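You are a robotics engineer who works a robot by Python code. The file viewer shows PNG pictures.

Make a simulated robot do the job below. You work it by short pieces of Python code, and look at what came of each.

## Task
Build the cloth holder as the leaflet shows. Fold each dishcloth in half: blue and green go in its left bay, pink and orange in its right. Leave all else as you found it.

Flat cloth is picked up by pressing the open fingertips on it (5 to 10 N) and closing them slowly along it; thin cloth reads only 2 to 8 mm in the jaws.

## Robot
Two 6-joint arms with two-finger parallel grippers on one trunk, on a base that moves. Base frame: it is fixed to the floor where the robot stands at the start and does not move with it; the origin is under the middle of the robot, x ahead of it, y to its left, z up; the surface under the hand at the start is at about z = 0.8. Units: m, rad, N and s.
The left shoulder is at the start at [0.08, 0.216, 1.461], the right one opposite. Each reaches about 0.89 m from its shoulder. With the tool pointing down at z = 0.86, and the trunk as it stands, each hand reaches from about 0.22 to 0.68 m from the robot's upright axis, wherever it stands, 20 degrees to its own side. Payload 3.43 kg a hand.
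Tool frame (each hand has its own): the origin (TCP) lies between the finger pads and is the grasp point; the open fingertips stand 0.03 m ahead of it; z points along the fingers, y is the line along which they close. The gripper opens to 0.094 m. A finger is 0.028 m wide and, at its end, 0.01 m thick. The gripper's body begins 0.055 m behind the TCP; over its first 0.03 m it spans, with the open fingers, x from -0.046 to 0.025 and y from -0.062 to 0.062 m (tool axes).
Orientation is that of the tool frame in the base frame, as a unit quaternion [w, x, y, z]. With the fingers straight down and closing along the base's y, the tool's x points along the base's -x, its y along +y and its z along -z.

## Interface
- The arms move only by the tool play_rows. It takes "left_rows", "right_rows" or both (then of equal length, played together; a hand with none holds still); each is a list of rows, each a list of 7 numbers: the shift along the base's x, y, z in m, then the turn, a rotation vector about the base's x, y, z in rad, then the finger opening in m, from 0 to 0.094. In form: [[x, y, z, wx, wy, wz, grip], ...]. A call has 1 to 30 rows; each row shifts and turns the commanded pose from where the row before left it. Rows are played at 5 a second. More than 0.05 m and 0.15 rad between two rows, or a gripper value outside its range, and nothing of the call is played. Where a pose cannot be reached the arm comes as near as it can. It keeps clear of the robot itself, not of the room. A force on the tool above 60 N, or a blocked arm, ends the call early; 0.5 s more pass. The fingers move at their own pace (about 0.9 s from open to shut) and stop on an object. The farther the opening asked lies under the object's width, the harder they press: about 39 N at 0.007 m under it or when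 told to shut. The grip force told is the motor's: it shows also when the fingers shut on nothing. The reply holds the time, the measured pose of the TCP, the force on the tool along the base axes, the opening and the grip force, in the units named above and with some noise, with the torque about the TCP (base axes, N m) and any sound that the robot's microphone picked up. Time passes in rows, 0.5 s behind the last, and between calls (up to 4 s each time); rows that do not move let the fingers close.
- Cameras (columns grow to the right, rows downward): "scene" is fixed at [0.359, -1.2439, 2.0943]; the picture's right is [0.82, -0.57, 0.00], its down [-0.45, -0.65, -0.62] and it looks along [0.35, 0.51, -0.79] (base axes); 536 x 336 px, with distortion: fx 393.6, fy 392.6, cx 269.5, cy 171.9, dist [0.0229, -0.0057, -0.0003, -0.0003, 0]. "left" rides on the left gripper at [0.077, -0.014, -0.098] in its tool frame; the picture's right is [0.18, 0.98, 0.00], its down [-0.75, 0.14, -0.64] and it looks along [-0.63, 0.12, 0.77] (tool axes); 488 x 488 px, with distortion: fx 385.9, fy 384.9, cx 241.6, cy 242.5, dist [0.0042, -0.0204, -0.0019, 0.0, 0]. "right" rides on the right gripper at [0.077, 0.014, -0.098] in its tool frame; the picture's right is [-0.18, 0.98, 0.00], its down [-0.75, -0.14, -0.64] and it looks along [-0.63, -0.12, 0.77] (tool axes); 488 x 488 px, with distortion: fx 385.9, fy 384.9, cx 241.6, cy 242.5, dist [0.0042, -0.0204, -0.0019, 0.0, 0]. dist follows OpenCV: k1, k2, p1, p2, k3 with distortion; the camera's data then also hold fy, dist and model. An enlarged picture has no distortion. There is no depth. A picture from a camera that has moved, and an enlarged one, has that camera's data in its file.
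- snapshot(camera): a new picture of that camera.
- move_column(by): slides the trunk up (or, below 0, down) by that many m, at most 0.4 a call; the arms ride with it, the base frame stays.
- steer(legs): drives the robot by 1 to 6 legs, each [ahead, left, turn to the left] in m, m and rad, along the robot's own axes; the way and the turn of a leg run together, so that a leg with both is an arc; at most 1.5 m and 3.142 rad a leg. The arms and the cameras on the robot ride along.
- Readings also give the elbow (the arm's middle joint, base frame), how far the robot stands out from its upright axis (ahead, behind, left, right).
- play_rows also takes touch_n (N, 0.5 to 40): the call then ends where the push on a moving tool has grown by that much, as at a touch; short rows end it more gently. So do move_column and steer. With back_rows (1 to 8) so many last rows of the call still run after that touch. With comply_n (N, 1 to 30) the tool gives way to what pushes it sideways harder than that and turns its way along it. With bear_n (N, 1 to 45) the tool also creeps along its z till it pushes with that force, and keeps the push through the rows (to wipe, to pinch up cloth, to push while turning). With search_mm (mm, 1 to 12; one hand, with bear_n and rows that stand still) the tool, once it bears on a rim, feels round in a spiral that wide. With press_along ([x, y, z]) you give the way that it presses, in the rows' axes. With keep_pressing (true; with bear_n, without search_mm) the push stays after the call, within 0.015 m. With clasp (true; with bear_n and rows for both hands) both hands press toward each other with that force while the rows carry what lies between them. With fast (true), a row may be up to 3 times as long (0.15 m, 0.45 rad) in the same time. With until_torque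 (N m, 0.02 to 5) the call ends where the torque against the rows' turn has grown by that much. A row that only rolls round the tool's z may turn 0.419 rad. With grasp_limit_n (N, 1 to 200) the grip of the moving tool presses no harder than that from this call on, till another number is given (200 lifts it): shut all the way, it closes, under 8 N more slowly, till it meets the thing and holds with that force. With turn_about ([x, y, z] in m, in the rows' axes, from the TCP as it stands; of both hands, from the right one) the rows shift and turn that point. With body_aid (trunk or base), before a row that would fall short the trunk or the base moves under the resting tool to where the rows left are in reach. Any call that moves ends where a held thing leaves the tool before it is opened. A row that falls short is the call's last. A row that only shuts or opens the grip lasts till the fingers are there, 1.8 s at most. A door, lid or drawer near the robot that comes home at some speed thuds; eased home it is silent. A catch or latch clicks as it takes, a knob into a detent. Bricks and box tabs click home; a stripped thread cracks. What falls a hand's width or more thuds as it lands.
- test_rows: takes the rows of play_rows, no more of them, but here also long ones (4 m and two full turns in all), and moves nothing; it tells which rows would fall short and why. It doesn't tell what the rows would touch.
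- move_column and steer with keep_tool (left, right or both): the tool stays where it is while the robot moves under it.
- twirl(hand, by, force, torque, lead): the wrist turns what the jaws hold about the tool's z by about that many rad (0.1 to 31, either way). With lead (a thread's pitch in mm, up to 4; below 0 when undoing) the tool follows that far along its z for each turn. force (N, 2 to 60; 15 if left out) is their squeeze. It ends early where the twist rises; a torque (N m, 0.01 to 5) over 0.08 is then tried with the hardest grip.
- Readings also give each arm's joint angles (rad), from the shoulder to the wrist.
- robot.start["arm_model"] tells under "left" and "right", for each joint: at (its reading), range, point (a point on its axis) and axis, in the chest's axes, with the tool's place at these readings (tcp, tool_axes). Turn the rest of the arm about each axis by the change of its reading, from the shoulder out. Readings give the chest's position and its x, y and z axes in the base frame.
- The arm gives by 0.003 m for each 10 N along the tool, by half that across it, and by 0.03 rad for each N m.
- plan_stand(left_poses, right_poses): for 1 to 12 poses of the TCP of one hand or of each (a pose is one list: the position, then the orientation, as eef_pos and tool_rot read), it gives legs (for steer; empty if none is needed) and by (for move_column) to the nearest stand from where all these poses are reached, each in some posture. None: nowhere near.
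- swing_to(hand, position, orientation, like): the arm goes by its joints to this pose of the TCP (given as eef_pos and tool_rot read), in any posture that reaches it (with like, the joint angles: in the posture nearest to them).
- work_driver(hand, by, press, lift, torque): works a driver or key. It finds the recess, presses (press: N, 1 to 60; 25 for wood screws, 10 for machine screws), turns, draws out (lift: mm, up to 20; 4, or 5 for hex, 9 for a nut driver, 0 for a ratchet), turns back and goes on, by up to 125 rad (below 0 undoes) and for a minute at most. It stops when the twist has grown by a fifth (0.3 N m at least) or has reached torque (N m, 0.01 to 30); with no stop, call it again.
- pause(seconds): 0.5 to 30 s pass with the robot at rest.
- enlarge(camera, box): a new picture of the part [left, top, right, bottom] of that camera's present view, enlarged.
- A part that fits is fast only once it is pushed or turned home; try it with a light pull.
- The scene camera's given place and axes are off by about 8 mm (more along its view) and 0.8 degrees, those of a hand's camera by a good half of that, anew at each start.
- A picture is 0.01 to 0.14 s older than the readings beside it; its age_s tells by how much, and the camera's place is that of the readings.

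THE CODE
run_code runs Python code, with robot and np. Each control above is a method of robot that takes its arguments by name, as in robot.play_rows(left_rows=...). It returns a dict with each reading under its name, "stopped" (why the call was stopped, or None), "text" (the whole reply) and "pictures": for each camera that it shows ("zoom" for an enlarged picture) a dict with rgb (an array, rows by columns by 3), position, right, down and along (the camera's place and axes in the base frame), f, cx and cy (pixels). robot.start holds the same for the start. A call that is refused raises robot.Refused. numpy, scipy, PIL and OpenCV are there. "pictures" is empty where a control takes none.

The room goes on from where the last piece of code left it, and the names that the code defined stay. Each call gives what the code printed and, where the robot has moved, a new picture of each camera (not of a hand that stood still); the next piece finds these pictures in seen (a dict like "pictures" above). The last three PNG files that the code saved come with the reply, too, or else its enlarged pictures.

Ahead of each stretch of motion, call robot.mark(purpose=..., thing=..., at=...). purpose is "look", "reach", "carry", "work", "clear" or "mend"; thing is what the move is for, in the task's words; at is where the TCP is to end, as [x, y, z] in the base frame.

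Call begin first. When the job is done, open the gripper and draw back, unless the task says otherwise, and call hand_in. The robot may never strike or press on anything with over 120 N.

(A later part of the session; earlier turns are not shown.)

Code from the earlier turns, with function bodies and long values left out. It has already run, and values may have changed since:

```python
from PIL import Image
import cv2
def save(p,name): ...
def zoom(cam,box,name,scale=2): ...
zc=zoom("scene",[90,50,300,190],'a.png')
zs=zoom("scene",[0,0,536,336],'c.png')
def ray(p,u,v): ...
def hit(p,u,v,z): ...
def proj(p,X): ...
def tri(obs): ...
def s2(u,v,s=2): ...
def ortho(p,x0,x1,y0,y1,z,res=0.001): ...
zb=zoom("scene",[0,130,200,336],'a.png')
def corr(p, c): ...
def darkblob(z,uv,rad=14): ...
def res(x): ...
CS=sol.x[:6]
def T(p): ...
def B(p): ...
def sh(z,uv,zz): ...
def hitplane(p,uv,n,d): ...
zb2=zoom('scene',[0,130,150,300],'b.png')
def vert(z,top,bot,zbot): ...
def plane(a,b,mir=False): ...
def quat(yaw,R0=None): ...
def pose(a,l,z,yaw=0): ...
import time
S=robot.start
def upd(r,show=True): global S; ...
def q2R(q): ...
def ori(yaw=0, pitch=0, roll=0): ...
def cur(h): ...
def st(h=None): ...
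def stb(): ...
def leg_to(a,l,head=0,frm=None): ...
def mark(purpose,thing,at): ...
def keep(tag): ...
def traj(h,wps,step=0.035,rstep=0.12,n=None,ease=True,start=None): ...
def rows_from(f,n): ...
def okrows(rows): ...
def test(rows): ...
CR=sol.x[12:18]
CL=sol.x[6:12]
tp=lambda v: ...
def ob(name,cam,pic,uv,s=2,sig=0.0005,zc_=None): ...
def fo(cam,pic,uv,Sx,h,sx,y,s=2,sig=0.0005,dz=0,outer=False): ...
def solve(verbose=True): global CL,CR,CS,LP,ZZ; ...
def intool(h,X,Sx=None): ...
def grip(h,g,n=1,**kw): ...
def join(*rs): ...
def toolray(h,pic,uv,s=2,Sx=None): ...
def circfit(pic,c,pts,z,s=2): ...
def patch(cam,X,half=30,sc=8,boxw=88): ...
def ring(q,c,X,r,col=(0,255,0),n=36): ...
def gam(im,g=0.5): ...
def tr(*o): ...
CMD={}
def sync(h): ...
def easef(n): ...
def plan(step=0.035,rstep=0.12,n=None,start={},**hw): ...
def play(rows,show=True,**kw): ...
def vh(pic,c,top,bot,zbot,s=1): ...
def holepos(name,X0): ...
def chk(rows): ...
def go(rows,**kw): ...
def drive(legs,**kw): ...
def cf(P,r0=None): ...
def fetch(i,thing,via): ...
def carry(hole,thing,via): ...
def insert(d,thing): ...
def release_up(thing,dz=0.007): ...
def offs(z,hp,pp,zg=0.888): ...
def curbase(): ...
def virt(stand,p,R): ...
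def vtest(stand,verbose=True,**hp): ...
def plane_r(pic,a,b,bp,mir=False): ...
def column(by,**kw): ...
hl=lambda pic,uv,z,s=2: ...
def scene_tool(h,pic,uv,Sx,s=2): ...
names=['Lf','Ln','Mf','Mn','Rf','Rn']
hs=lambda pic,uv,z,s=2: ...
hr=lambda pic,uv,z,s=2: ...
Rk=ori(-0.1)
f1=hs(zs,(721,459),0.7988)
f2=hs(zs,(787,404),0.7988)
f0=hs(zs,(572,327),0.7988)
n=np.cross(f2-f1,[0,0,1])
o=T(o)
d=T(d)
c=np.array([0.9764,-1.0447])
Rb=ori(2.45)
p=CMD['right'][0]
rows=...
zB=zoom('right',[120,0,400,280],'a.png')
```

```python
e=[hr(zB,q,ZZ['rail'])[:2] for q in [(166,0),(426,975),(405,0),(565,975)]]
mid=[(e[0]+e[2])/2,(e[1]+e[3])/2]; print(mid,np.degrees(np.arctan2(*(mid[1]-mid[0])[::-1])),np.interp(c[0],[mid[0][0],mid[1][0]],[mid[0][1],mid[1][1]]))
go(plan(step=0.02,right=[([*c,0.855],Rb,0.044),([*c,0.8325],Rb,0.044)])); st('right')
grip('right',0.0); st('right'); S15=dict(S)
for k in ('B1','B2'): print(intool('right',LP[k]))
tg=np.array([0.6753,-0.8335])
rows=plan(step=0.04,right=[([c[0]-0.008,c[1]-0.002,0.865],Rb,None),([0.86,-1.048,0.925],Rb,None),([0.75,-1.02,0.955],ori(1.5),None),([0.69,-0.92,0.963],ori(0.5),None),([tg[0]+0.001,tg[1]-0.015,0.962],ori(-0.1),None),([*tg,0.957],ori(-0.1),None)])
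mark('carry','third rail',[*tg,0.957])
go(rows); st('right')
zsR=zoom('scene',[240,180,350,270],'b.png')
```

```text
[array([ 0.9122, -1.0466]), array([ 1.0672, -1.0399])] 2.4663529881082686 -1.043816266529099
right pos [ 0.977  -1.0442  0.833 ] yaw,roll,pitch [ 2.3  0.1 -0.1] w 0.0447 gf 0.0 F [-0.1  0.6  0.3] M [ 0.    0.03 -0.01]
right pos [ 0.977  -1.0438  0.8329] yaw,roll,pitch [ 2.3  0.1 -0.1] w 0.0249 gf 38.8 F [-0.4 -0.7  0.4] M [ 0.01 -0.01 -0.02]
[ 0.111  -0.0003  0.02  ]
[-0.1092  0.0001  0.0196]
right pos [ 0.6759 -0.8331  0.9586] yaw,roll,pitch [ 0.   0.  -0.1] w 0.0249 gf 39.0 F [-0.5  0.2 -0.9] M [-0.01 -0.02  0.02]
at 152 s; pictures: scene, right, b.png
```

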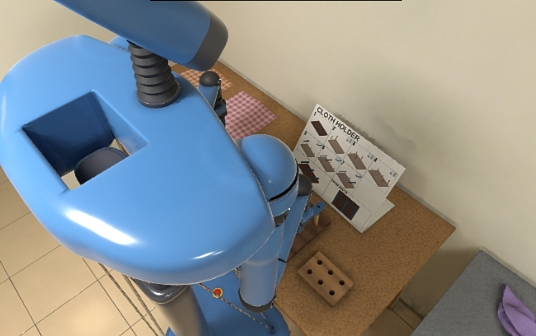

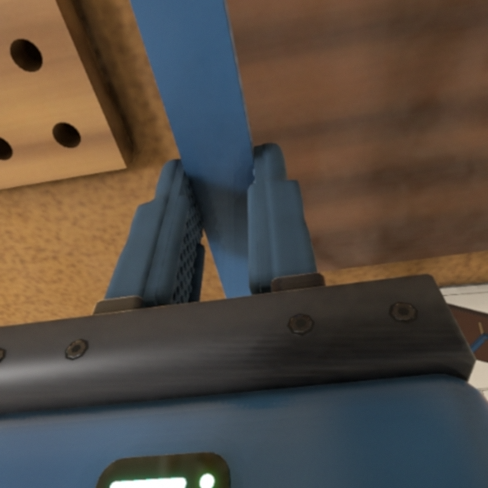

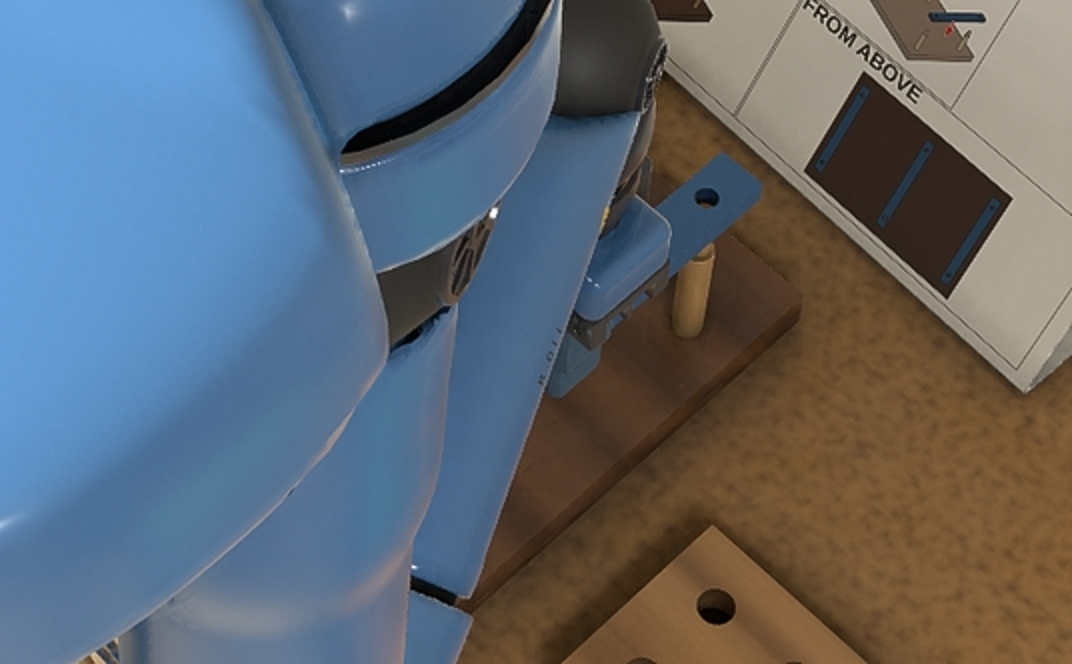

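```python
p=cur('right')[0]
for dz in (0.0198,0.022): hf=hs(zsR,(707,198),p[2]-dz); print(hf,hf[:2]-LP['Rf'][:2])
p=CMD['right'][0]
mark('work','third rail',[p[0],p[1],0.928])
r=go(plan(step=0.005,right=[([p[0]+0.0004,p[1],0.950],None,None),([p[0]+0.0004,p[1],0.921],None,None)]),touch_n=8); st('right')
if cur('right')[0][2]<0.934:
    r=play({'right_rows':[[0,0,0,0,0,0,0.0]]*6},bear_n=25); st('right')
q=patch('scene',[*LP['Rf'][:2],0.87],half=70,sc=6)
ring(q,CS,[*LP['Rf'][:2],0.9135],0.0023,n=8); ring(q,CS,[*LP['Rf'][:2],0.9075],0.0058,(255,255,0),n=16); ring(q,CS,[*LP['Rf'][:2],0.8234],0.0085,(255,0,0),n=16)
Image.fromarray(gam(q['rgb'],0.8)).save('a.png')
```

```text
[ 0.7854 -0.8342  0.9388] [-0.     -0.0012]
[ 0.7866 -0.8333  0.9366] [ 0.0012 -0.0004]
STOPPED stopped in row 10 (right hand): the force on the tool changed by as much as was asked; the commanded pose now lies on the row's line, as far along as the tool got
right pos [ 0.6751 -0.8334  0.928 ] yaw,roll,pitch [ 0.   0.  -0.2] w 0.0249 gf 38.8 F [ 0.1 -0.4  1.2] M [ 0.02 -0.01  0.  ]
right pos [ 0.6749 -0.8331  0.9276] yaw,roll,pitch [ 0.   0.  -0.2] w 0.0249 gf 39.2 F [-1.3 -0.6 24.4] M [-0.04  0.24 -0.02]
at 155 s; pictures: scene, right, a.png
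```

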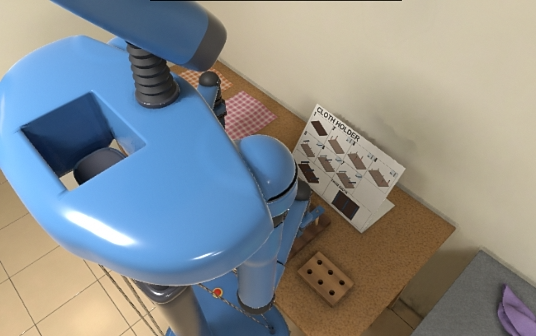

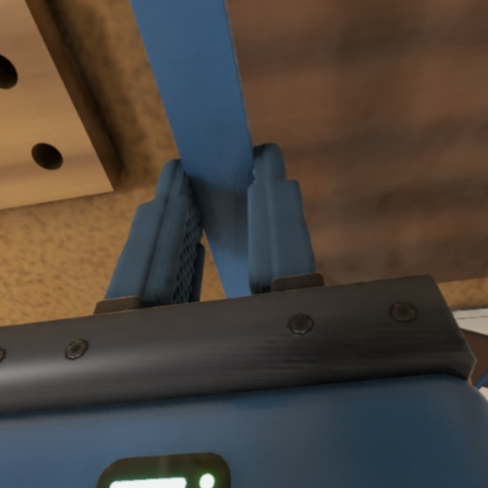

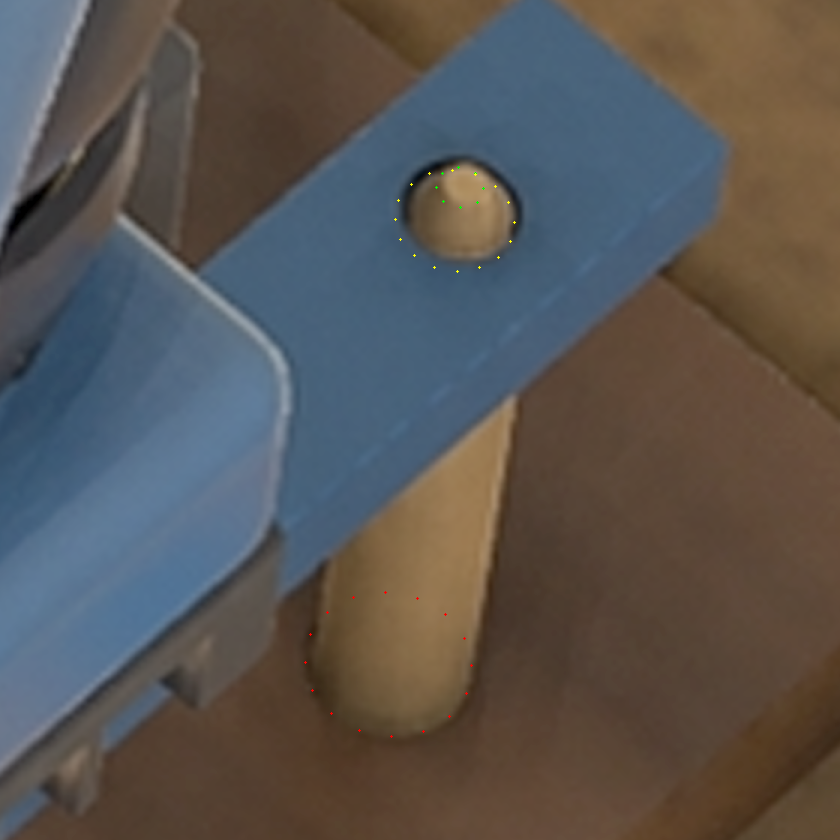

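```python
CL0={}
for n,pts in dict(blue=[(434,636),(676,483),(513,338),(277,470)],green=[(237,437),(472,307),(333,183),(109,299)],pink=[(718,448),(924,316),(759,191),(555,307)],orange=[(513,277),(717,164),(573,57),(377,157)]).items():
    CL0[n]=np.array([hs(zc,q,0.801)[:2] for q in pts]); print(n,CL0[n].ravel(),CL0[n].mean(0))
def ortho2(p,c,a0,a1,l0,l1,z,res=0.001):
    As=np.arange(a1,a0,-res); Ls=np.arange(l1,l0,-res); Lg,Ag=np.meshgrid(Ls,As)
    Pn=B(np.stack([Ag.ravel(),Lg.ravel(),np.full(Ag.size,z)],0)).T
    q=corr(p,c); uv=proj(q,Pn).reshape(Ag.shape+(2,)).astype(np.float32)
    bad=((Pn-q['position'])@q['along']).reshape(Ag.shape)<0.01; uv[bad]=-10
    im=cv2.remap(np.ascontiguousarray(p['rgb']),uv[...,0],uv[...,1],cv2.INTER_CUBIC)
    return im
def grid(im,a1,l1,res,sp=0.1,col=(255,255,0)):
    H,W=im.shape[:2]
    for a in np.arange(-1,2,sp):
        v=int(round((a1-a)/res))
        if 0<=v<H: im[v,::6]=col; cv2.putText(im,'%.2f'%a,(2,v-2),0,0.4,col,1)
    for l in np.arange(-2,1,sp):
        u=int(round((l1-l)/res))
        if 0<=u<W: im[::6,u]=col; cv2.putText(im,'%.2f'%l,(u+2,12),0,0.4,col,1)
    return im
Image.fromarray(grid(ortho2(zc,CS,0.47,1.17,-0.38,0.35,0.801,0.0008),1.17,0.35,0.0008)).save('a.png')
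im=[]
for zz in (0.18,0.08): im.append(grid(ortho2(zb,CS,-0.4,0.65,-0.45,0.45,zz,0.0015),0.65,0.45,0.0015))
Image.fromarray(np.hstack(im)).save('b.png')
print('leg',[hs(zb2,q,0) for q in [(607,290),(627,274),(596,279)]])
```

```text
blue [ 0.5168 -0.3017  0.7775 -0.3103  0.7811 -0.0529  0.5208 -0.0419] [ 0.6491 -0.1767]
green [0.5157 0.0202 0.7775 0.0112 0.7811 0.2696 0.5211 0.2745] [0.6489 0.1439]
pink [ 0.833  -0.3038  1.0921 -0.31    1.0973 -0.0545  0.8371 -0.0464] [ 0.9649 -0.1787]
orange [0.8328 0.0182 1.0936 0.0099 1.0963 0.2663 0.8387 0.2731] [0.9653 0.1419]
leg [array([0.5266, 0.2867, 0.    ]), array([0.5676, 0.291 , 0.    ]), array([0.5252, 0.3178, 0.    ])]
at 155 s; pictures: a.png, b.png
```

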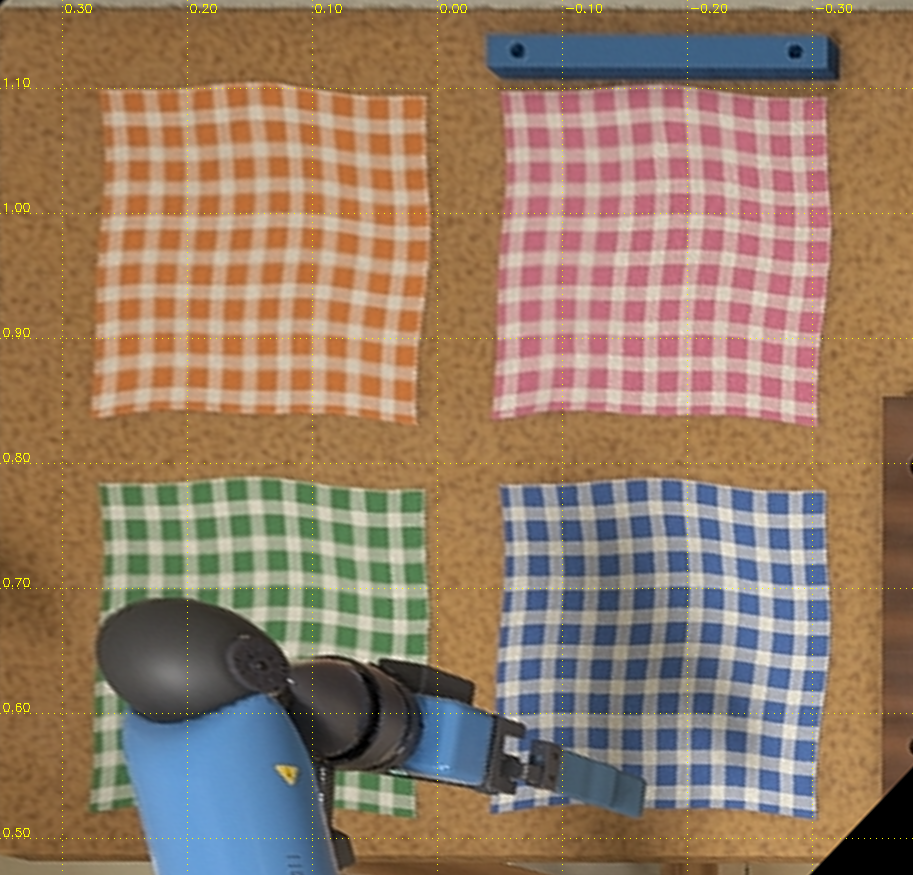

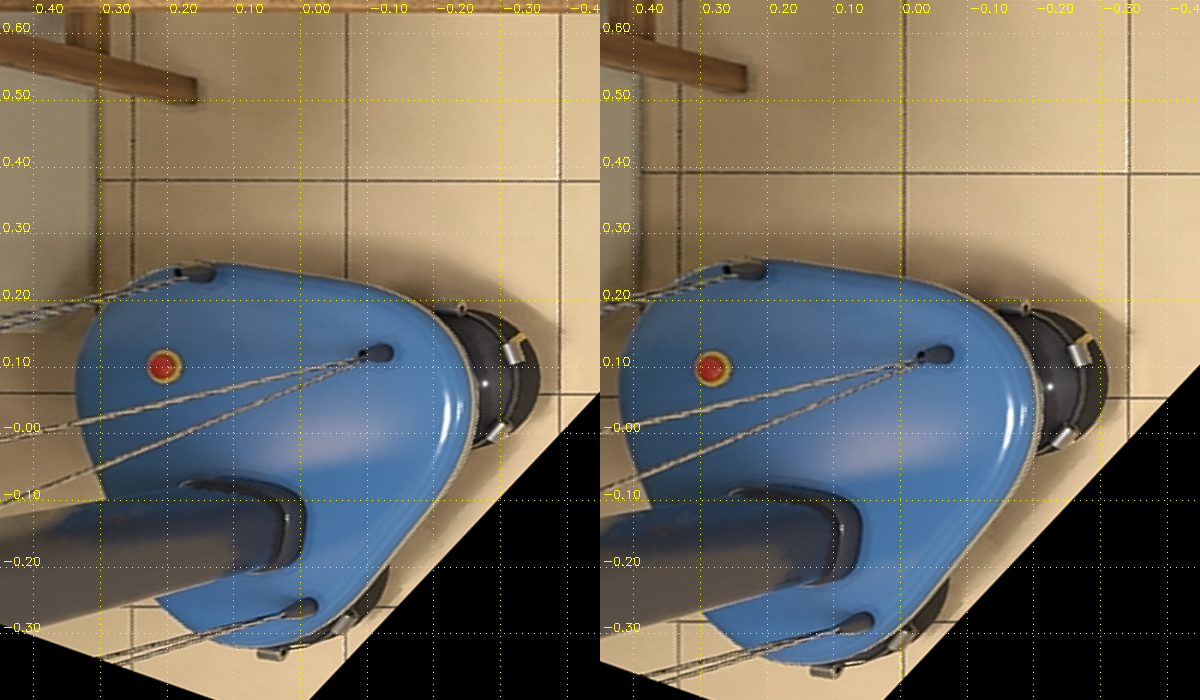

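```python
HW=0.088
def pair(c,psi,z,lean=0,tl=0,tr=0,hw=None):
    """psi: turn of the pair (0: side by side, -90: left hand far). lean>0: fingers point to the left. tl,tr: pitch of each tool"""
    hw=hw or HW
    u=np.array([-np.sin(np.radians(psi)),np.cos(np.radians(psi))])
    return dict(left=([*(np.array(c)+hw*u),z],ori(90+psi,tl,lean)),right=([*(np.array(c)-hw*u),z],ori(90+psi,tr,lean)))
def vt2(stand,seq):
    t=vtest(stand,left=[s['left'] for s in seq],right=[s['right'] for s in seq]); return t[:420]
cb=curbase(); stand=(0.35,-0.385,0,1.505); c=(0.649,-0.177)
seq=[pair(c,0,0.98),pair(c,0,0.828),pair(c,0,0.96),pair((0.66,-0.21),-25,1.03),pair((0.67,-0.27),-55,1.06,0,6,8),pair((0.676,-0.36),-85,1.065,0,0,8),pair((0.676,-0.44),-90,1.065,0,0,8),pair((0.676,-0.44),-90,0.96),pair((0.676,-0.55),-90,0.865,10),pair((0.676,-0.55),-90,0.97)]
print(vt2(stand,seq))
```

```text
left hand would fall short: row 5, 6, 7, 9 (row 5: the arm would meet the other arm; short by 0.104 m and 0.541 rad; no clear posture reaches the last pose from here; it does with the base -0.071 m ahead and -0.071 to the left; it does with the tool turned by [-0.209, 0.157, 0.0] rad about the base axes; with body_aid the robot looks for a place from which the rows are in reach)
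right hand would fall short: row 2, 3,
at 155 s; pictures: scene
```

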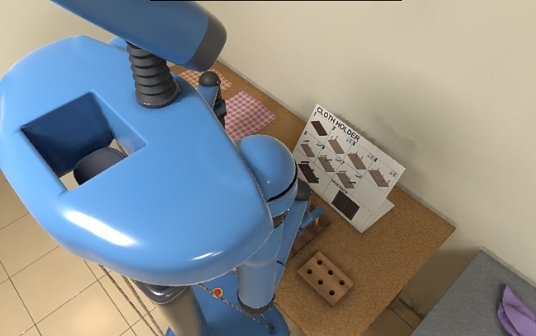

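```python
def vt2(stand,seq,n=2000):
    t=vtest(stand,left=[s['left'] for s in seq],right=[s['right'] for s in seq]); return t[:n]
print(vt2(stand,seq))
import re
def short(t):
    return ' || '.join(re.sub(r'; (no clear|another|the last|it does|with body).*','',l) for l in t.split('\n'))
def pair(c,psi,z,lean=0,tl=0,tr=0,hw=None,fl=0,fr=0):
    hw=hw or HW
    u=np.array([-np.sin(np.radians(psi)),np.cos(np.radians(psi))])
    return dict(left=([*(np.array(c)+hw*u),z],ori(90+psi+fl,tl,lean)),right=([*(np.array(c)-hw*u),z],ori(90+psi+fr,tr,lean)))
t0=time.time()
for stn in [(0.35,-0.385,0,1.505),(0.30,-0.33,0,1.505),(0.25,-0.25,0,1.505)]:
  for fl,fr in ((0,0),(-180,0),(-180,-180)):
    print(stn,fl,fr,short(vt2(stn,[pair(c,0,0.98,fl=fl/2,fr=fr/2,hw=0.12),pair(c,0,0.98,fl=fl,fr=fr),pair(c,0,0.828,fl=fl,fr=fr)])))
print(time.time()-t0)
```

```text
left hand would fall short: row 5, 6, 7, 9 (row 5: the arm would meet the other arm; short by 0.104 m and 0.541 rad; no clear posture reaches the last pose from here; it does with the base -0.071 m ahead and -0.071 to the left; it does with the tool turned by [-0.209, 0.157, 0.0] rad about the base axes; with body_aid the robot looks for a place from which the rows are in reach)
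right hand would fall short: row 2, 3, 4, 5, 6 (row 2: the arm would meet the robot's body; short by 0.044 m and 0.0 rad; another posture of the arm reaches the last pose; with body_aid the robot looks for a place from which the rows are in reach)
(0.35, -0.385, 0, 1.505) 0 0 right hand would fall short: row 3 (row 3: the arm would meet the robot's body; short by 0.082 m and 0.0 rad
(0.35, -0.385, 0, 1.505) -180 0 every row is in reach
(0.35, -0.385, 0, 1.505) -180 -180 right hand would fall short: row 2, 3 (row 2: the arm would meet the robot's body; short by 0.002 m and 0.105 rad
(0.3, -0.33, 0, 1.505) 0 0 every row is in reach
(0.3, -0.33, 0, 1.505) -180 0 every row is in reach
(0.3, -0.33, 0, 1.505) -180 -180 every row is in reach
(0.25, -0.25, 0, 1.505) 0 0 every row is in reach
(0.25, -0.25, 0, 1.505) -180 0 every row is in reach
(0.25, -0.25, 0, 1.505) -180 -180 every row is in reach
3.4616026878356934
at 155 s; pictures: scene
```

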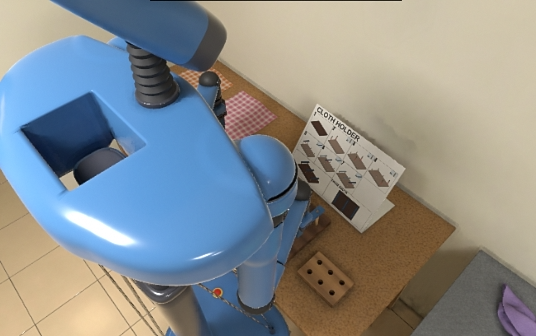

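```python
def seq_place(lh0,lh1,fl,fr=0,tr=8,lean=0,hw=None):
    k=dict(fl=fl,fr=fr,hw=hw)
    return [pair((0.676,lh0),-90,1.065,0,0,tr,**k),pair((0.676,lh0),-90,0.96,**k),pair((0.676,lh1),-90,0.865,lean,**k),pair((0.676,lh1),-90,0.98,**k)]
t0=time.time()
for fl in (0,-180):
  for a0 in (0.35,0.30,0.25):
    for l0,hd in ((-0.42,0),(-0.36,0),(-0.30,-25)):
        if hd and a0>0.31: continue
        stn=(a0,l0,hd,1.505)
        pre=[pair((0.70,l0-0.02),-45,1.0,fl=fl/2,hw=0.15),pair((0.69,l0-0.05),-70,1.0,fl=fl,hw=0.13)]
        print(fl,stn,short(vt2(stn,pre+seq_place(-0.445,-0.55,fl))))
print(time.time()-t0)
```

```text
0 (0.35, -0.42, 0, 1.505) left hand would fall short: row 3 (row 3: joint 5 at its end (1 is at the shoulder); short by 0.011 m and 0.035 rad
0 (0.35, -0.36, 0, 1.505) every row is in reach
0 (0.3, -0.42, 0, 1.505) every row is in reach
0 (0.3, -0.36, 0, 1.505) left hand would fall short: row 5 (row 5: the arm is stretched; short by 0.026 m and 0.0 rad
0 (0.3, -0.3, -25, 1.505) left hand would fall short: row 3 (row 3: joint 5 at its end (1 is at the shoulder); short by 0.011 m and 0.017 rad
0 (0.25, -0.42, 0, 1.505) left hand would fall short: row 5 (row 5: the arm is stretched; short by 0.024 m and 0.0 rad
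0 (0.25, -0.36, 0, 1.505) left hand would fall short: row 5, 6 (row 5: the arm is stretched; short by 0.064 m and 0.0 rad
0 (0.25, -0.3, -25, 1.505) left hand would fall short: row 5 (row 5: the arm is stretched; short by 0.009 m and 0.0 rad
-180 (0.35, -0.42, 0, 1.505) left hand would fall short: row 3 (row 3: joint 5 at its end (1 is at the shoulder); short by 0.011 m and 0.035 rad
-180 (0.35, -0.36, 0, 1.505) every row is in reach
-180 (0.3, -0.42, 0, 1.505) every row is in reach
-180 (0.3, -0.36, 0, 1.505) left hand would fall short: row 5 (row 5: the arm is stretched; short by 0.026 m and 0.0 rad
-180 (0.3, -0.3, -25, 1.505) left hand would fall short: row 3 (row 3: joint 5 at its end (1 is at the shoulder); short by 0.011 m and 0.017 rad
-180 (0.25, -0.42, 0, 1.505) left hand would fall short: row 5 (row 5: the arm is stretched; short by 0.025 m and 0.0 rad
-180 (0.25, -0.36, 0, 1.505) left hand would fall short: row 5, 6 (row 5: the arm is stretched; short by 0.063 m and 0.0 rad
-180 (0.25, -0.3, -25, 1.505) left hand would fall short: row 5 (row 5: the arm is stretched; short by 0.01 m and 0.0 rad
6.846323490142822
at 155 s; pictures: scene
```

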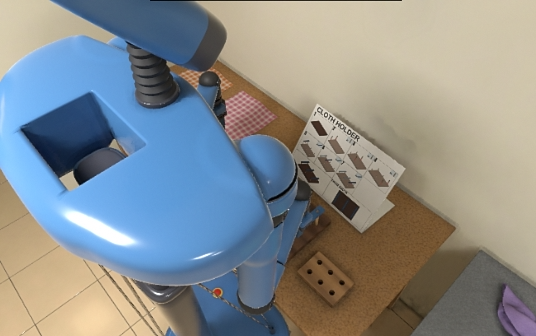

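```python
c=(0.649,-0.177)
def blue_seq(fl,fr=0):
    k=dict(fl=fl,fr=fr)
    return [pair(c,0,0.98,fl=fl/2,fr=fr,hw=0.12),pair(c,0,0.98,**k),pair(c,0,0.828,**k),pair(c,0,0.96,**k),pair((0.66,-0.20),-5,1.03,**k),pair((0.68,-0.27),-20,1.06,0,7,7,**k),pair((0.69,-0.33),-45,1.065,0,6,8,**k),pair((0.685,-0.39),-70,1.065,0,4,8,**k),pair((0.676,-0.445),-90,1.06,0,3,8,**k),pair((0.676,-0.445),-90,0.96,**k),pair((0.676,-0.55),-90,0.865,10,**k),pair((0.676,-0.55),-90,0.97,**k)]
for fl in (0,-180):
  for stn in [(0.35,-0.36,0,1.505),(0.335,-0.365,0,1.505),(0.32,-0.38,0,1.505),(0.35,-0.345,0,1.505),(0.335,-0.35,0,1.49)]:
    print(fl,stn,short(vt2(stn,blue_seq(fl))))
```

```text
0 (0.35, -0.36, 0, 1.505) left hand would fall short: row 11 (row 11: the arm is stretched; short by 0.02 m and 0.017 rad
0 (0.335, -0.365, 0, 1.505) left hand would fall short: row 11 (row 11: the arm is stretched; short by 0.024 m and 0.035 rad
0 (0.32, -0.38, 0, 1.505) left hand would fall short: row 11 (row 11: the arm is stretched; short by 0.023 m and 0.035 rad
0 (0.35, -0.345, 0, 1.505) left hand would fall short: row 11 (row 11: the arm is stretched; short by 0.028 m and 0.035 rad
0 (0.335, -0.35, 0, 1.49) left hand would fall short: row 7, 8, 11 (row 7: joint 5 at its end (1 is at the shoulder); short by 0.06 m and 0.279 rad
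-180 (0.35, -0.36, 0, 1.505) left hand would fall short: row 11 (row 11: the arm is stretched; short by 0.02 m and 0.017 rad
-180 (0.335, -0.365, 0, 1.505) left hand would fall short: row 11 (row 11: the arm is stretched; short by 0.024 m and 0.035 rad
-180 (0.32, -0.38, 0, 1.505) left hand would fall short: row 11 (row 11: the arm is stretched; short by 0.023 m and 0.035 rad
-180 (0.35, -0.345, 0, 1.505) left hand would fall short: row 11 (row 11: the arm is stretched; short by 0.028 m and 0.035 rad
-180 (0.335, -0.35, 0, 1.49) left hand would fall short: row 7, 8, 11 (row 7: joint 5 at its end (1 is at the shoulder); short by 0.06 m and 0.279 rad
at 155 s; pictures: scene
```

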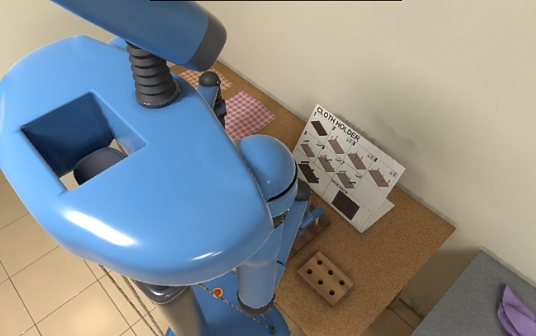

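```python
stn=(0.345,-0.36,0,1.505)
print(short(vt2(stn,blue_seq(0)[:8]+[pair((0.676,-0.50),-90,1.06,0,0,8),pair((0.676,-0.578),-90,1.0),pair((0.676,-0.578),-90,0.95),pair((0.676,-0.47),-90,0.865,-12),pair((0.676,-0.47),-90,0.97)])))
p=CMD['right'][0]
mark('clear','third rail',[p[0],p[1],0.997])
play({'right_rows':[[0,0,0.005,0,0,0,0.0],[0,0,0.003,0,0,0,0.05],[0,0,0,0,0,0,0.05]]}); CMD['right']=(cur('right')[0],ori(-0.1)); st('right')
column(0.069); st()
def tovirt(stand,pr):
    return {h:[(*virt(stand,*pr[h]),0.05)] for h in pr}
mark('reach','blue dishcloth',[0.649,-0.177,0.83])
cb=curbase(); stn=(0.345,-0.36,0,cb[3])
go(plan(step=0.04,rstep=0.13,**tovirt(stn,pair(c,0,0.975)))); st()
drive([leg_to(*stn[:2])]); st()
zsH=zoom('scene',[130,100,350,290],'a.png')
```

```text
every row is in reach
right pos [ 0.6766 -0.8336  0.9258] yaw,roll,pitch [ 0.   0.  -0.2] w 0.0496 gf 0.0 F [-0.1  0.5 -0.6] M [-0.03  0.   -0.01]
base [ 0.3612 -0.7203] head 0.2 chest z 1.5046 t 157.5
left pos [ 0.7775 -0.2846  1.0338] yaw,roll,pitch [0.6 0.1 0.2] w 0.0495 gf 0.0 F [0.7 0.1 0.3] M [-0.04  0.05  0.02]
right pos [ 0.6746 -0.8335  0.9941] yaw,roll,pitch [ 0.   0.  -0.2] w 0.0496 gf 0.1 F [ 0.2  0.7 -0.2] M [-0.   -0.01 -0.02]
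left pos [ 0.6639 -0.448   0.9758] yaw,roll,pitch [90.2  0.  -0. ] w 0.0495 gf 0.1 F [-0.4 -0.   0.4] M [ 0.01 -0.02 -0.01]
right pos [ 0.6653 -0.6235  0.9761] yaw,roll,pitch [90.3 -0.2 -0.1] w 0.0496 gf 0.0 F [0.1 1.2 0. ] M [ 0.02 -0.03 -0.03]
base [ 0.3499 -0.3625] head -0.03 chest z 1.5047 t 164.3
left pos [ 0.6502 -0.0876  0.9756] yaw,roll,pitch [89.9 -0.1 -0.1] w 0.0495 gf 0.0 F [-0.1  0.7 -0.9] M [-0.01  0.02  0.01]
right pos [ 0.6504 -0.2637  0.977 ] yaw,roll,pitch [89.9  0.  -0. ] w 0.0496 gf 0.1 F [-0.  -0.2  0.1] M [-0.02  0.03 -0.01]
at 164 s; pictures: scene, right, left, a.png
```

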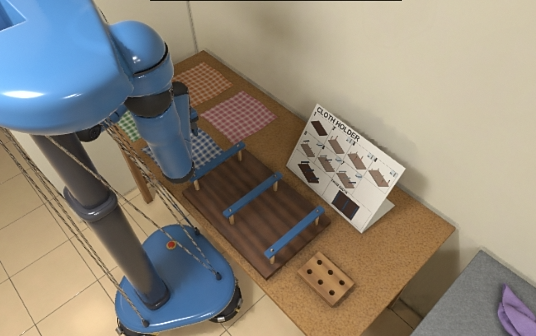

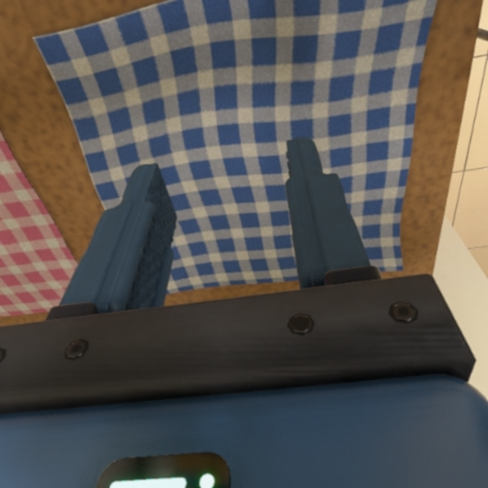

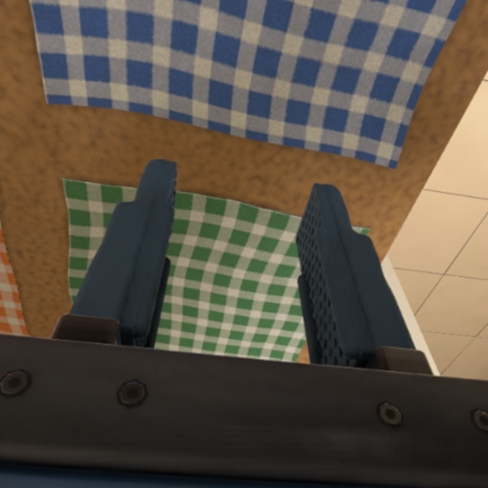

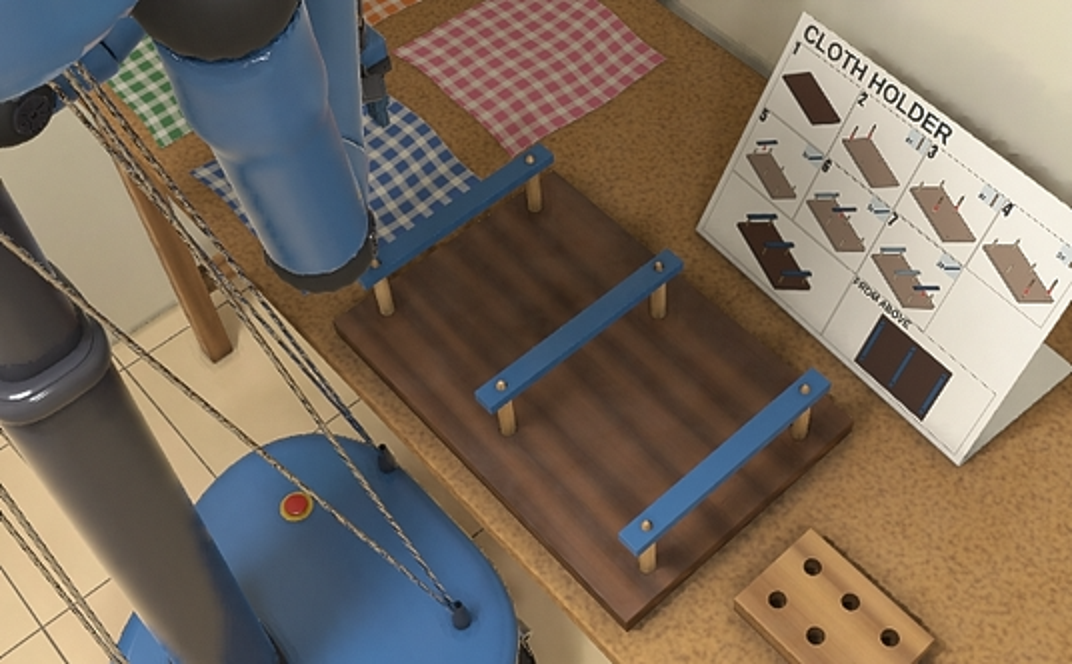

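```python
def joints(name='a.png'):
    QP={k:patch('scene',[*LP[k][:2],0.868],half=70,sc=3) for k in names}
    for k in names:
        q=QP[k]; ring(q,CS,[*LP[k][:2],0.9145],0.0023,n=8); ring(q,CS,[*LP[k][:2],0.9085],0.0058,(255,255,0),n=12); ring(q,CS,[*LP[k][:2],0.8234],0.0085,(255,0,0),n=16)
    Image.fromarray(gam(np.vstack([np.hstack([QP[k]['rgb'] for k in names[0::2]]),np.hstack([QP[k]['rgb'] for k in names[1::2]])]),0.8)).save(name)
joints()
print([T(hit(corr(seen['left'],CL),*q,0.801))[:2] for q in [(47,103),(397,166),(64,179),(369,229)]],[T(hit(corr(seen['right'],CR),*q,0.801))[:2] for q in [(34,38),(402,270)]])
Image.fromarray(np.hstack([grid(ortho2(seen[h],cc,0.48,0.84,-0.34,0.02,0.801,0.0007),0.84,0.02,0.0007,0.05) for h,cc in (('left',CL),('right',CR))])).save('b.png')
```

```text
[array([ 0.781 , -0.0505]), array([ 0.5179, -0.0453]), array([0.7765, 0.0107]), array([0.5157, 0.018 ])] [array([ 0.7753, -0.3078]), array([ 0.5184, -0.0431])]
at 164 s; pictures: a.png, b.png
```

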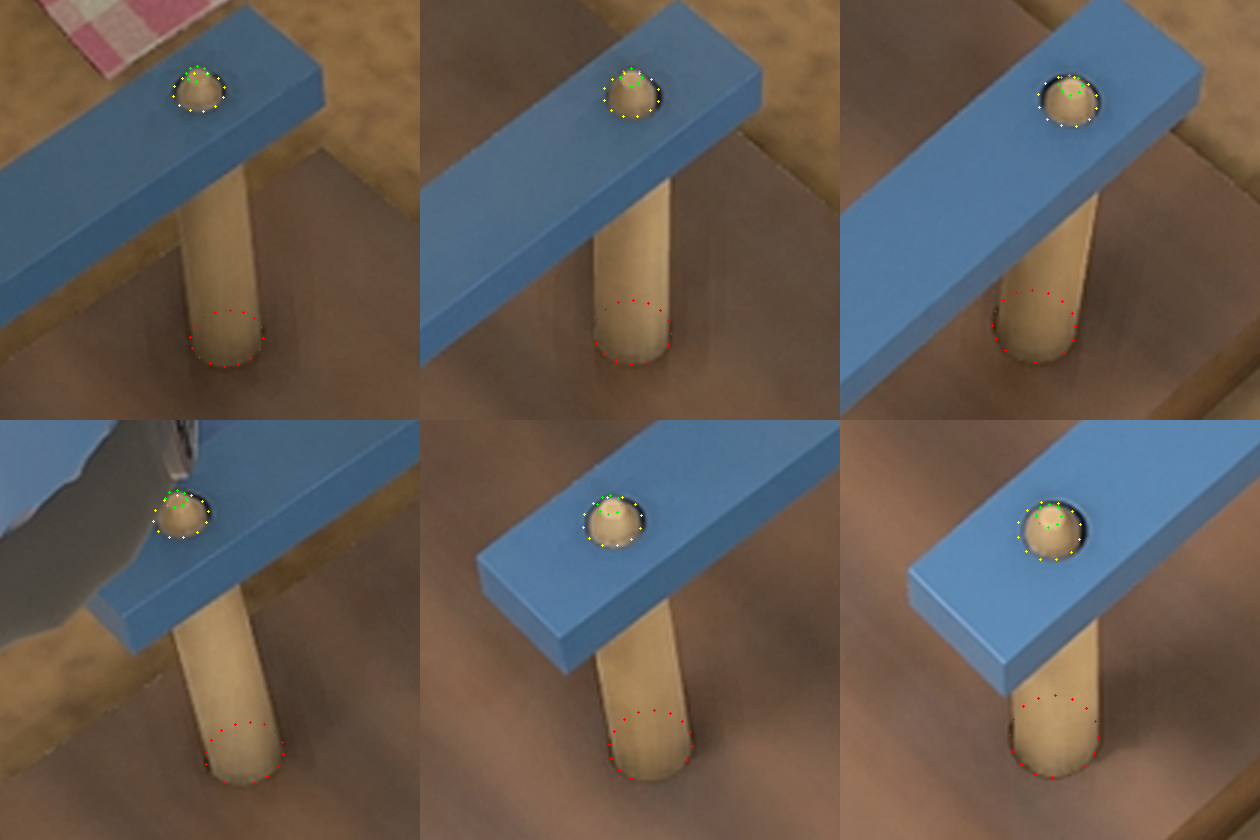

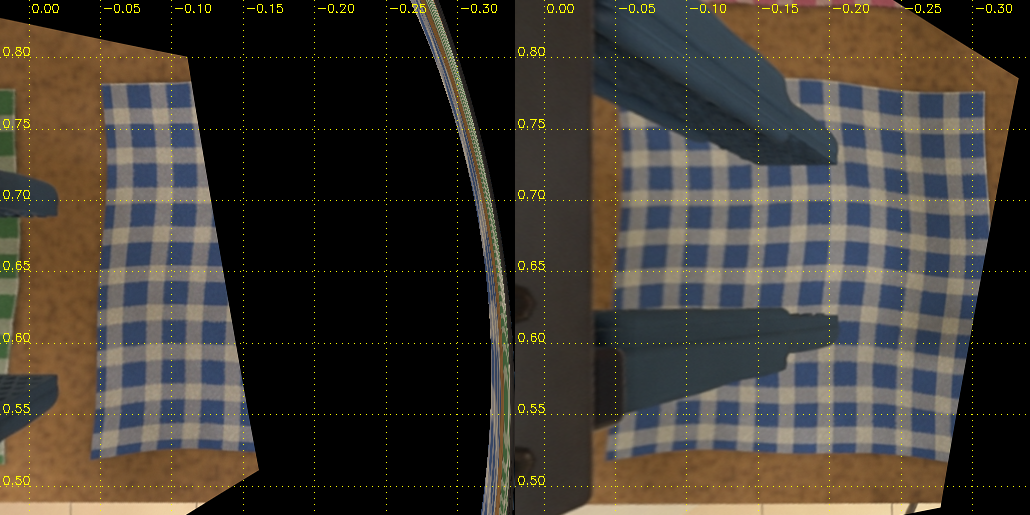

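```python
def show(name='a.png',sbox=None):
    ims=[robot.snapshot(camera=h)['pictures'][h]['rgb'][::-1,::-1] for h in ('left','right')]
    Image.fromarray(np.hstack(ims)).save(name)
PL=np.array([0.651,-0.089]); PR=np.array([0.647,-0.265])
mark('reach','blue dishcloth',[*PR,0.83])
go(plan(step=0.04,left=[([*PL,0.87],ori(90),None),([*PL,0.836],None,0.05)],right=[([*PR,0.87],ori(90),None),([*PR,0.836],None,0.05)])); st()
mark('work','blue dishcloth',[*PR,0.83])
rows=[[0,0,0,0,0,0,0.05]]*4
play({'left_rows':rows,'right_rows':rows},bear_n=7); st()
rows=[[0,0,0,0,0,0,float(g)] for g in np.linspace(0.045,0.0,10)]+[[0,0,0,0,0,0,0.0]]*2
play({'left_rows':rows,'right_rows':rows},bear_n=7); st()
zs=zoom('scene',[130,100,260,190],'b.png')
```

```text
left pos [ 0.6515 -0.0895  0.8377] yaw,roll,pitch [89.9  0.  -0. ] w 0.0495 gf 0.1 F [-0.2  0.6 -0.5] M [ 0.    0.02 -0.01]
right pos [ 0.6469 -0.2652  0.8348] yaw,roll,pitch [89.9  0.  -0. ] w 0.0496 gf 0.1 F [-1.1  0.3 -0.7] M [ 0.02 -0.   -0.01]
left pos [ 0.6522 -0.0902  0.8309] yaw,roll,pitch [89.9  0.1  0.1] w 0.0495 gf 0.0 F [-1.1  0.7  9.4] M [ 0.03  0.12 -0.02]
right pos [ 0.6483 -0.2658  0.8307] yaw,roll,pitch [89.9  0.1  0.1] w 0.0495 gf 0.1 F [ 0.2 -2.   8.4] M [-0.02  0.03 -0.01]
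STOPPED stopped in row 7 (right hand): the held thing left the tool; the commanded pose is now the measured one
left pos [ 0.6525 -0.0903  0.8311] yaw,roll,pitch [89.8  0.2  0.1] w 0.0132 gf 0.1 F [-1.8 -0.9  1.6] M [-0.05  0.03  0.01]
right pos [ 0.6476 -0.2646  0.832 ] yaw,roll,pitch [90.   0.1  0.1] w 0.0132 gf 0.0 F [0.3 0.2 0.6] M [-0.01  0.   -0.01]
at 171 s; pictures: scene, right, left, b.png
```

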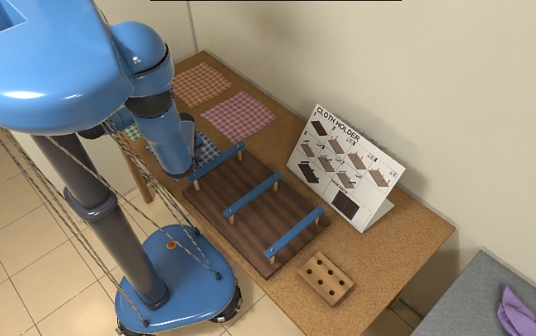

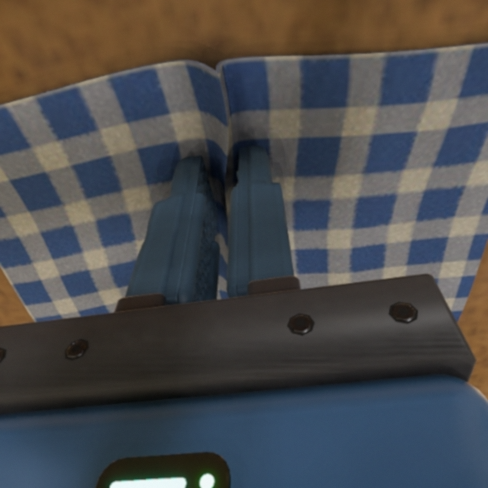

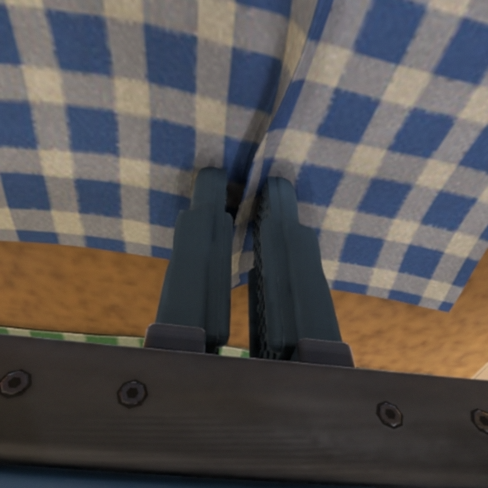

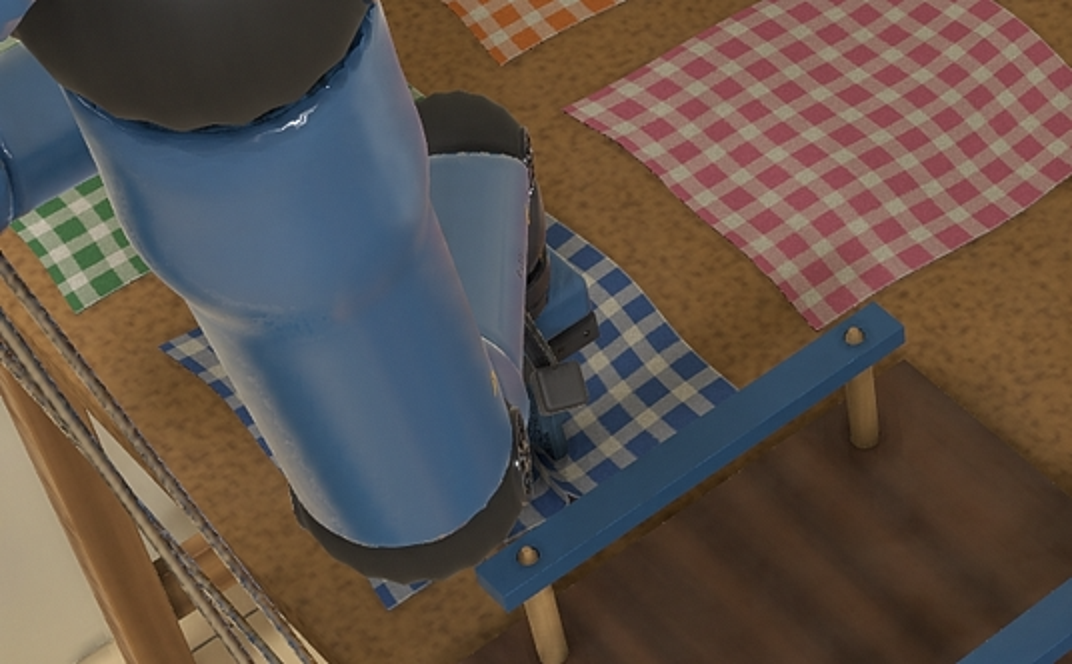

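```python
z1=zoom('right',[110,20,350,260],'a.png'); z2=zoom('left',[130,60,370,300],'b.png')
```

```text
at 171 s; pictures: a.png, b.png
```

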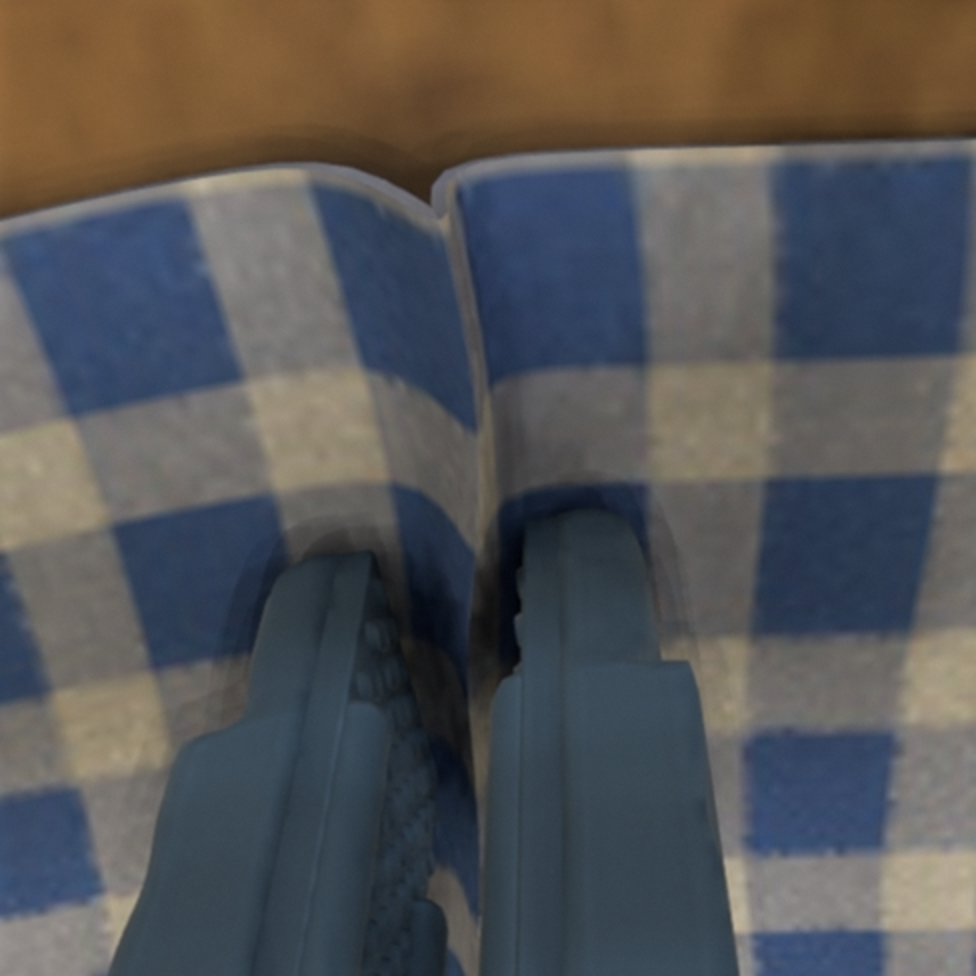

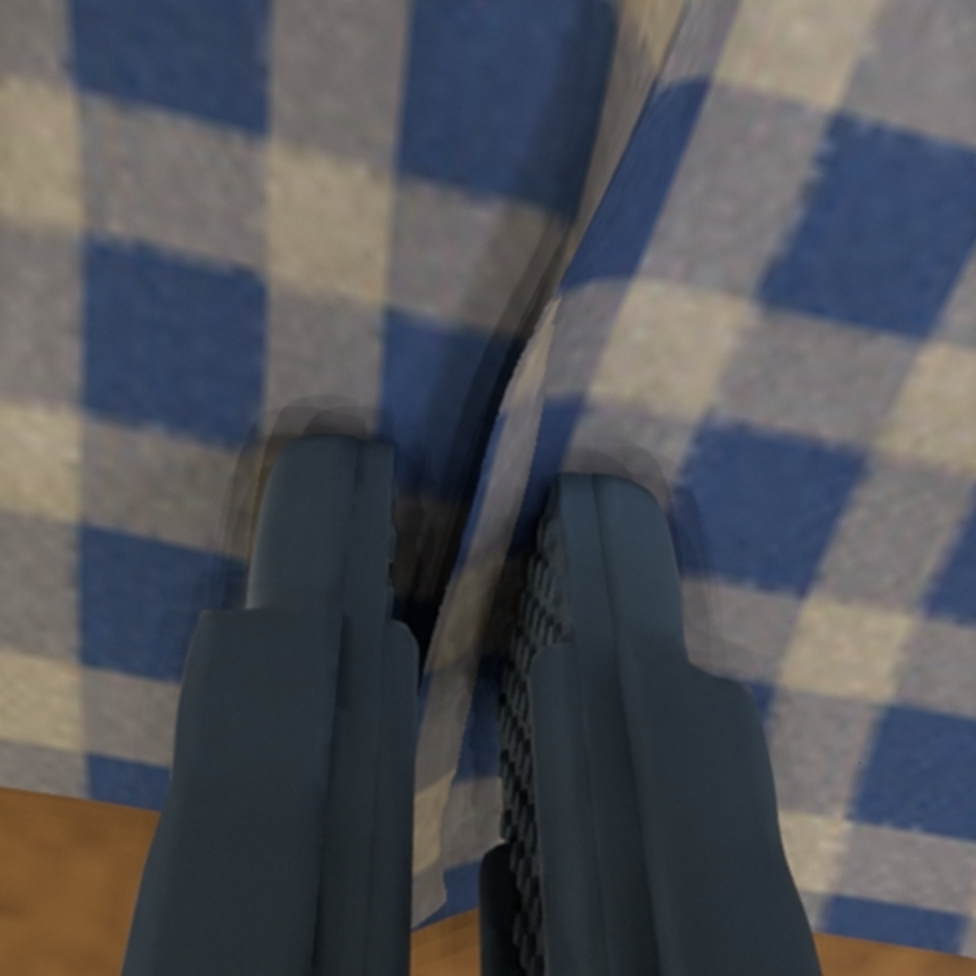

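```python
rows=[[0,0,0,0,0,0,0.007],[0,0,0,0,0,0,0.0],[0,0,0,0,0,0,0.0]]
play({'left_rows':rows,'right_rows':rows}); st()
def goto2(seq,step=0.035,rstep=0.12,g=None,n=None,**kw):
    rows=plan(step=step,rstep=rstep,n=n,**{h:[(*s[h],g) for s in seq] for h in ('left','right')})
    return go(rows,**kw)
CMD['left']=(CMD['left'][0],ori(90)); CMD['right']=(CMD['right'][0],ori(90))
mark('carry','blue dishcloth',[0.588,-0.578,0.96])
c=(0.65,-0.1775)
goto2([pair(c,-1,0.86),pair(c,-1,0.975)],step=0.025); st()
zs=zoom('scene',[130,100,260,190],'b.png')
```

```text
left pos [ 0.6523 -0.0898  0.831 ] yaw,roll,pitch [89.8  0.2  0. ] w 0.0023 gf 39.0 F [-1.8  0.3  1.1] M [-0.03  0.02  0.01]
right pos [ 0.6475 -0.2644  0.832 ] yaw,roll,pitch [90.  0. -0.] w 0.002 gf 38.5 F [-0.7  0.1  0.5] M [ 0.01 -0.01  0.01]
left pos [ 0.6521 -0.0892  0.9752] yaw,roll,pitch [88.8  0.2  0.1] w 0.0023 gf 39.0 F [ 0.3 -0.9 -0.5] M [-0.04  0.02  0.01]
right pos [ 0.6485 -0.2657  0.9735] yaw,roll,pitch [89.1  0.2 -0.1] w 0.002 gf 39.1 F [-0.4 -0.  -0.8] M [ 0.02 -0.03 -0.01]
at 174 s; pictures: scene, right, left, b.png
```

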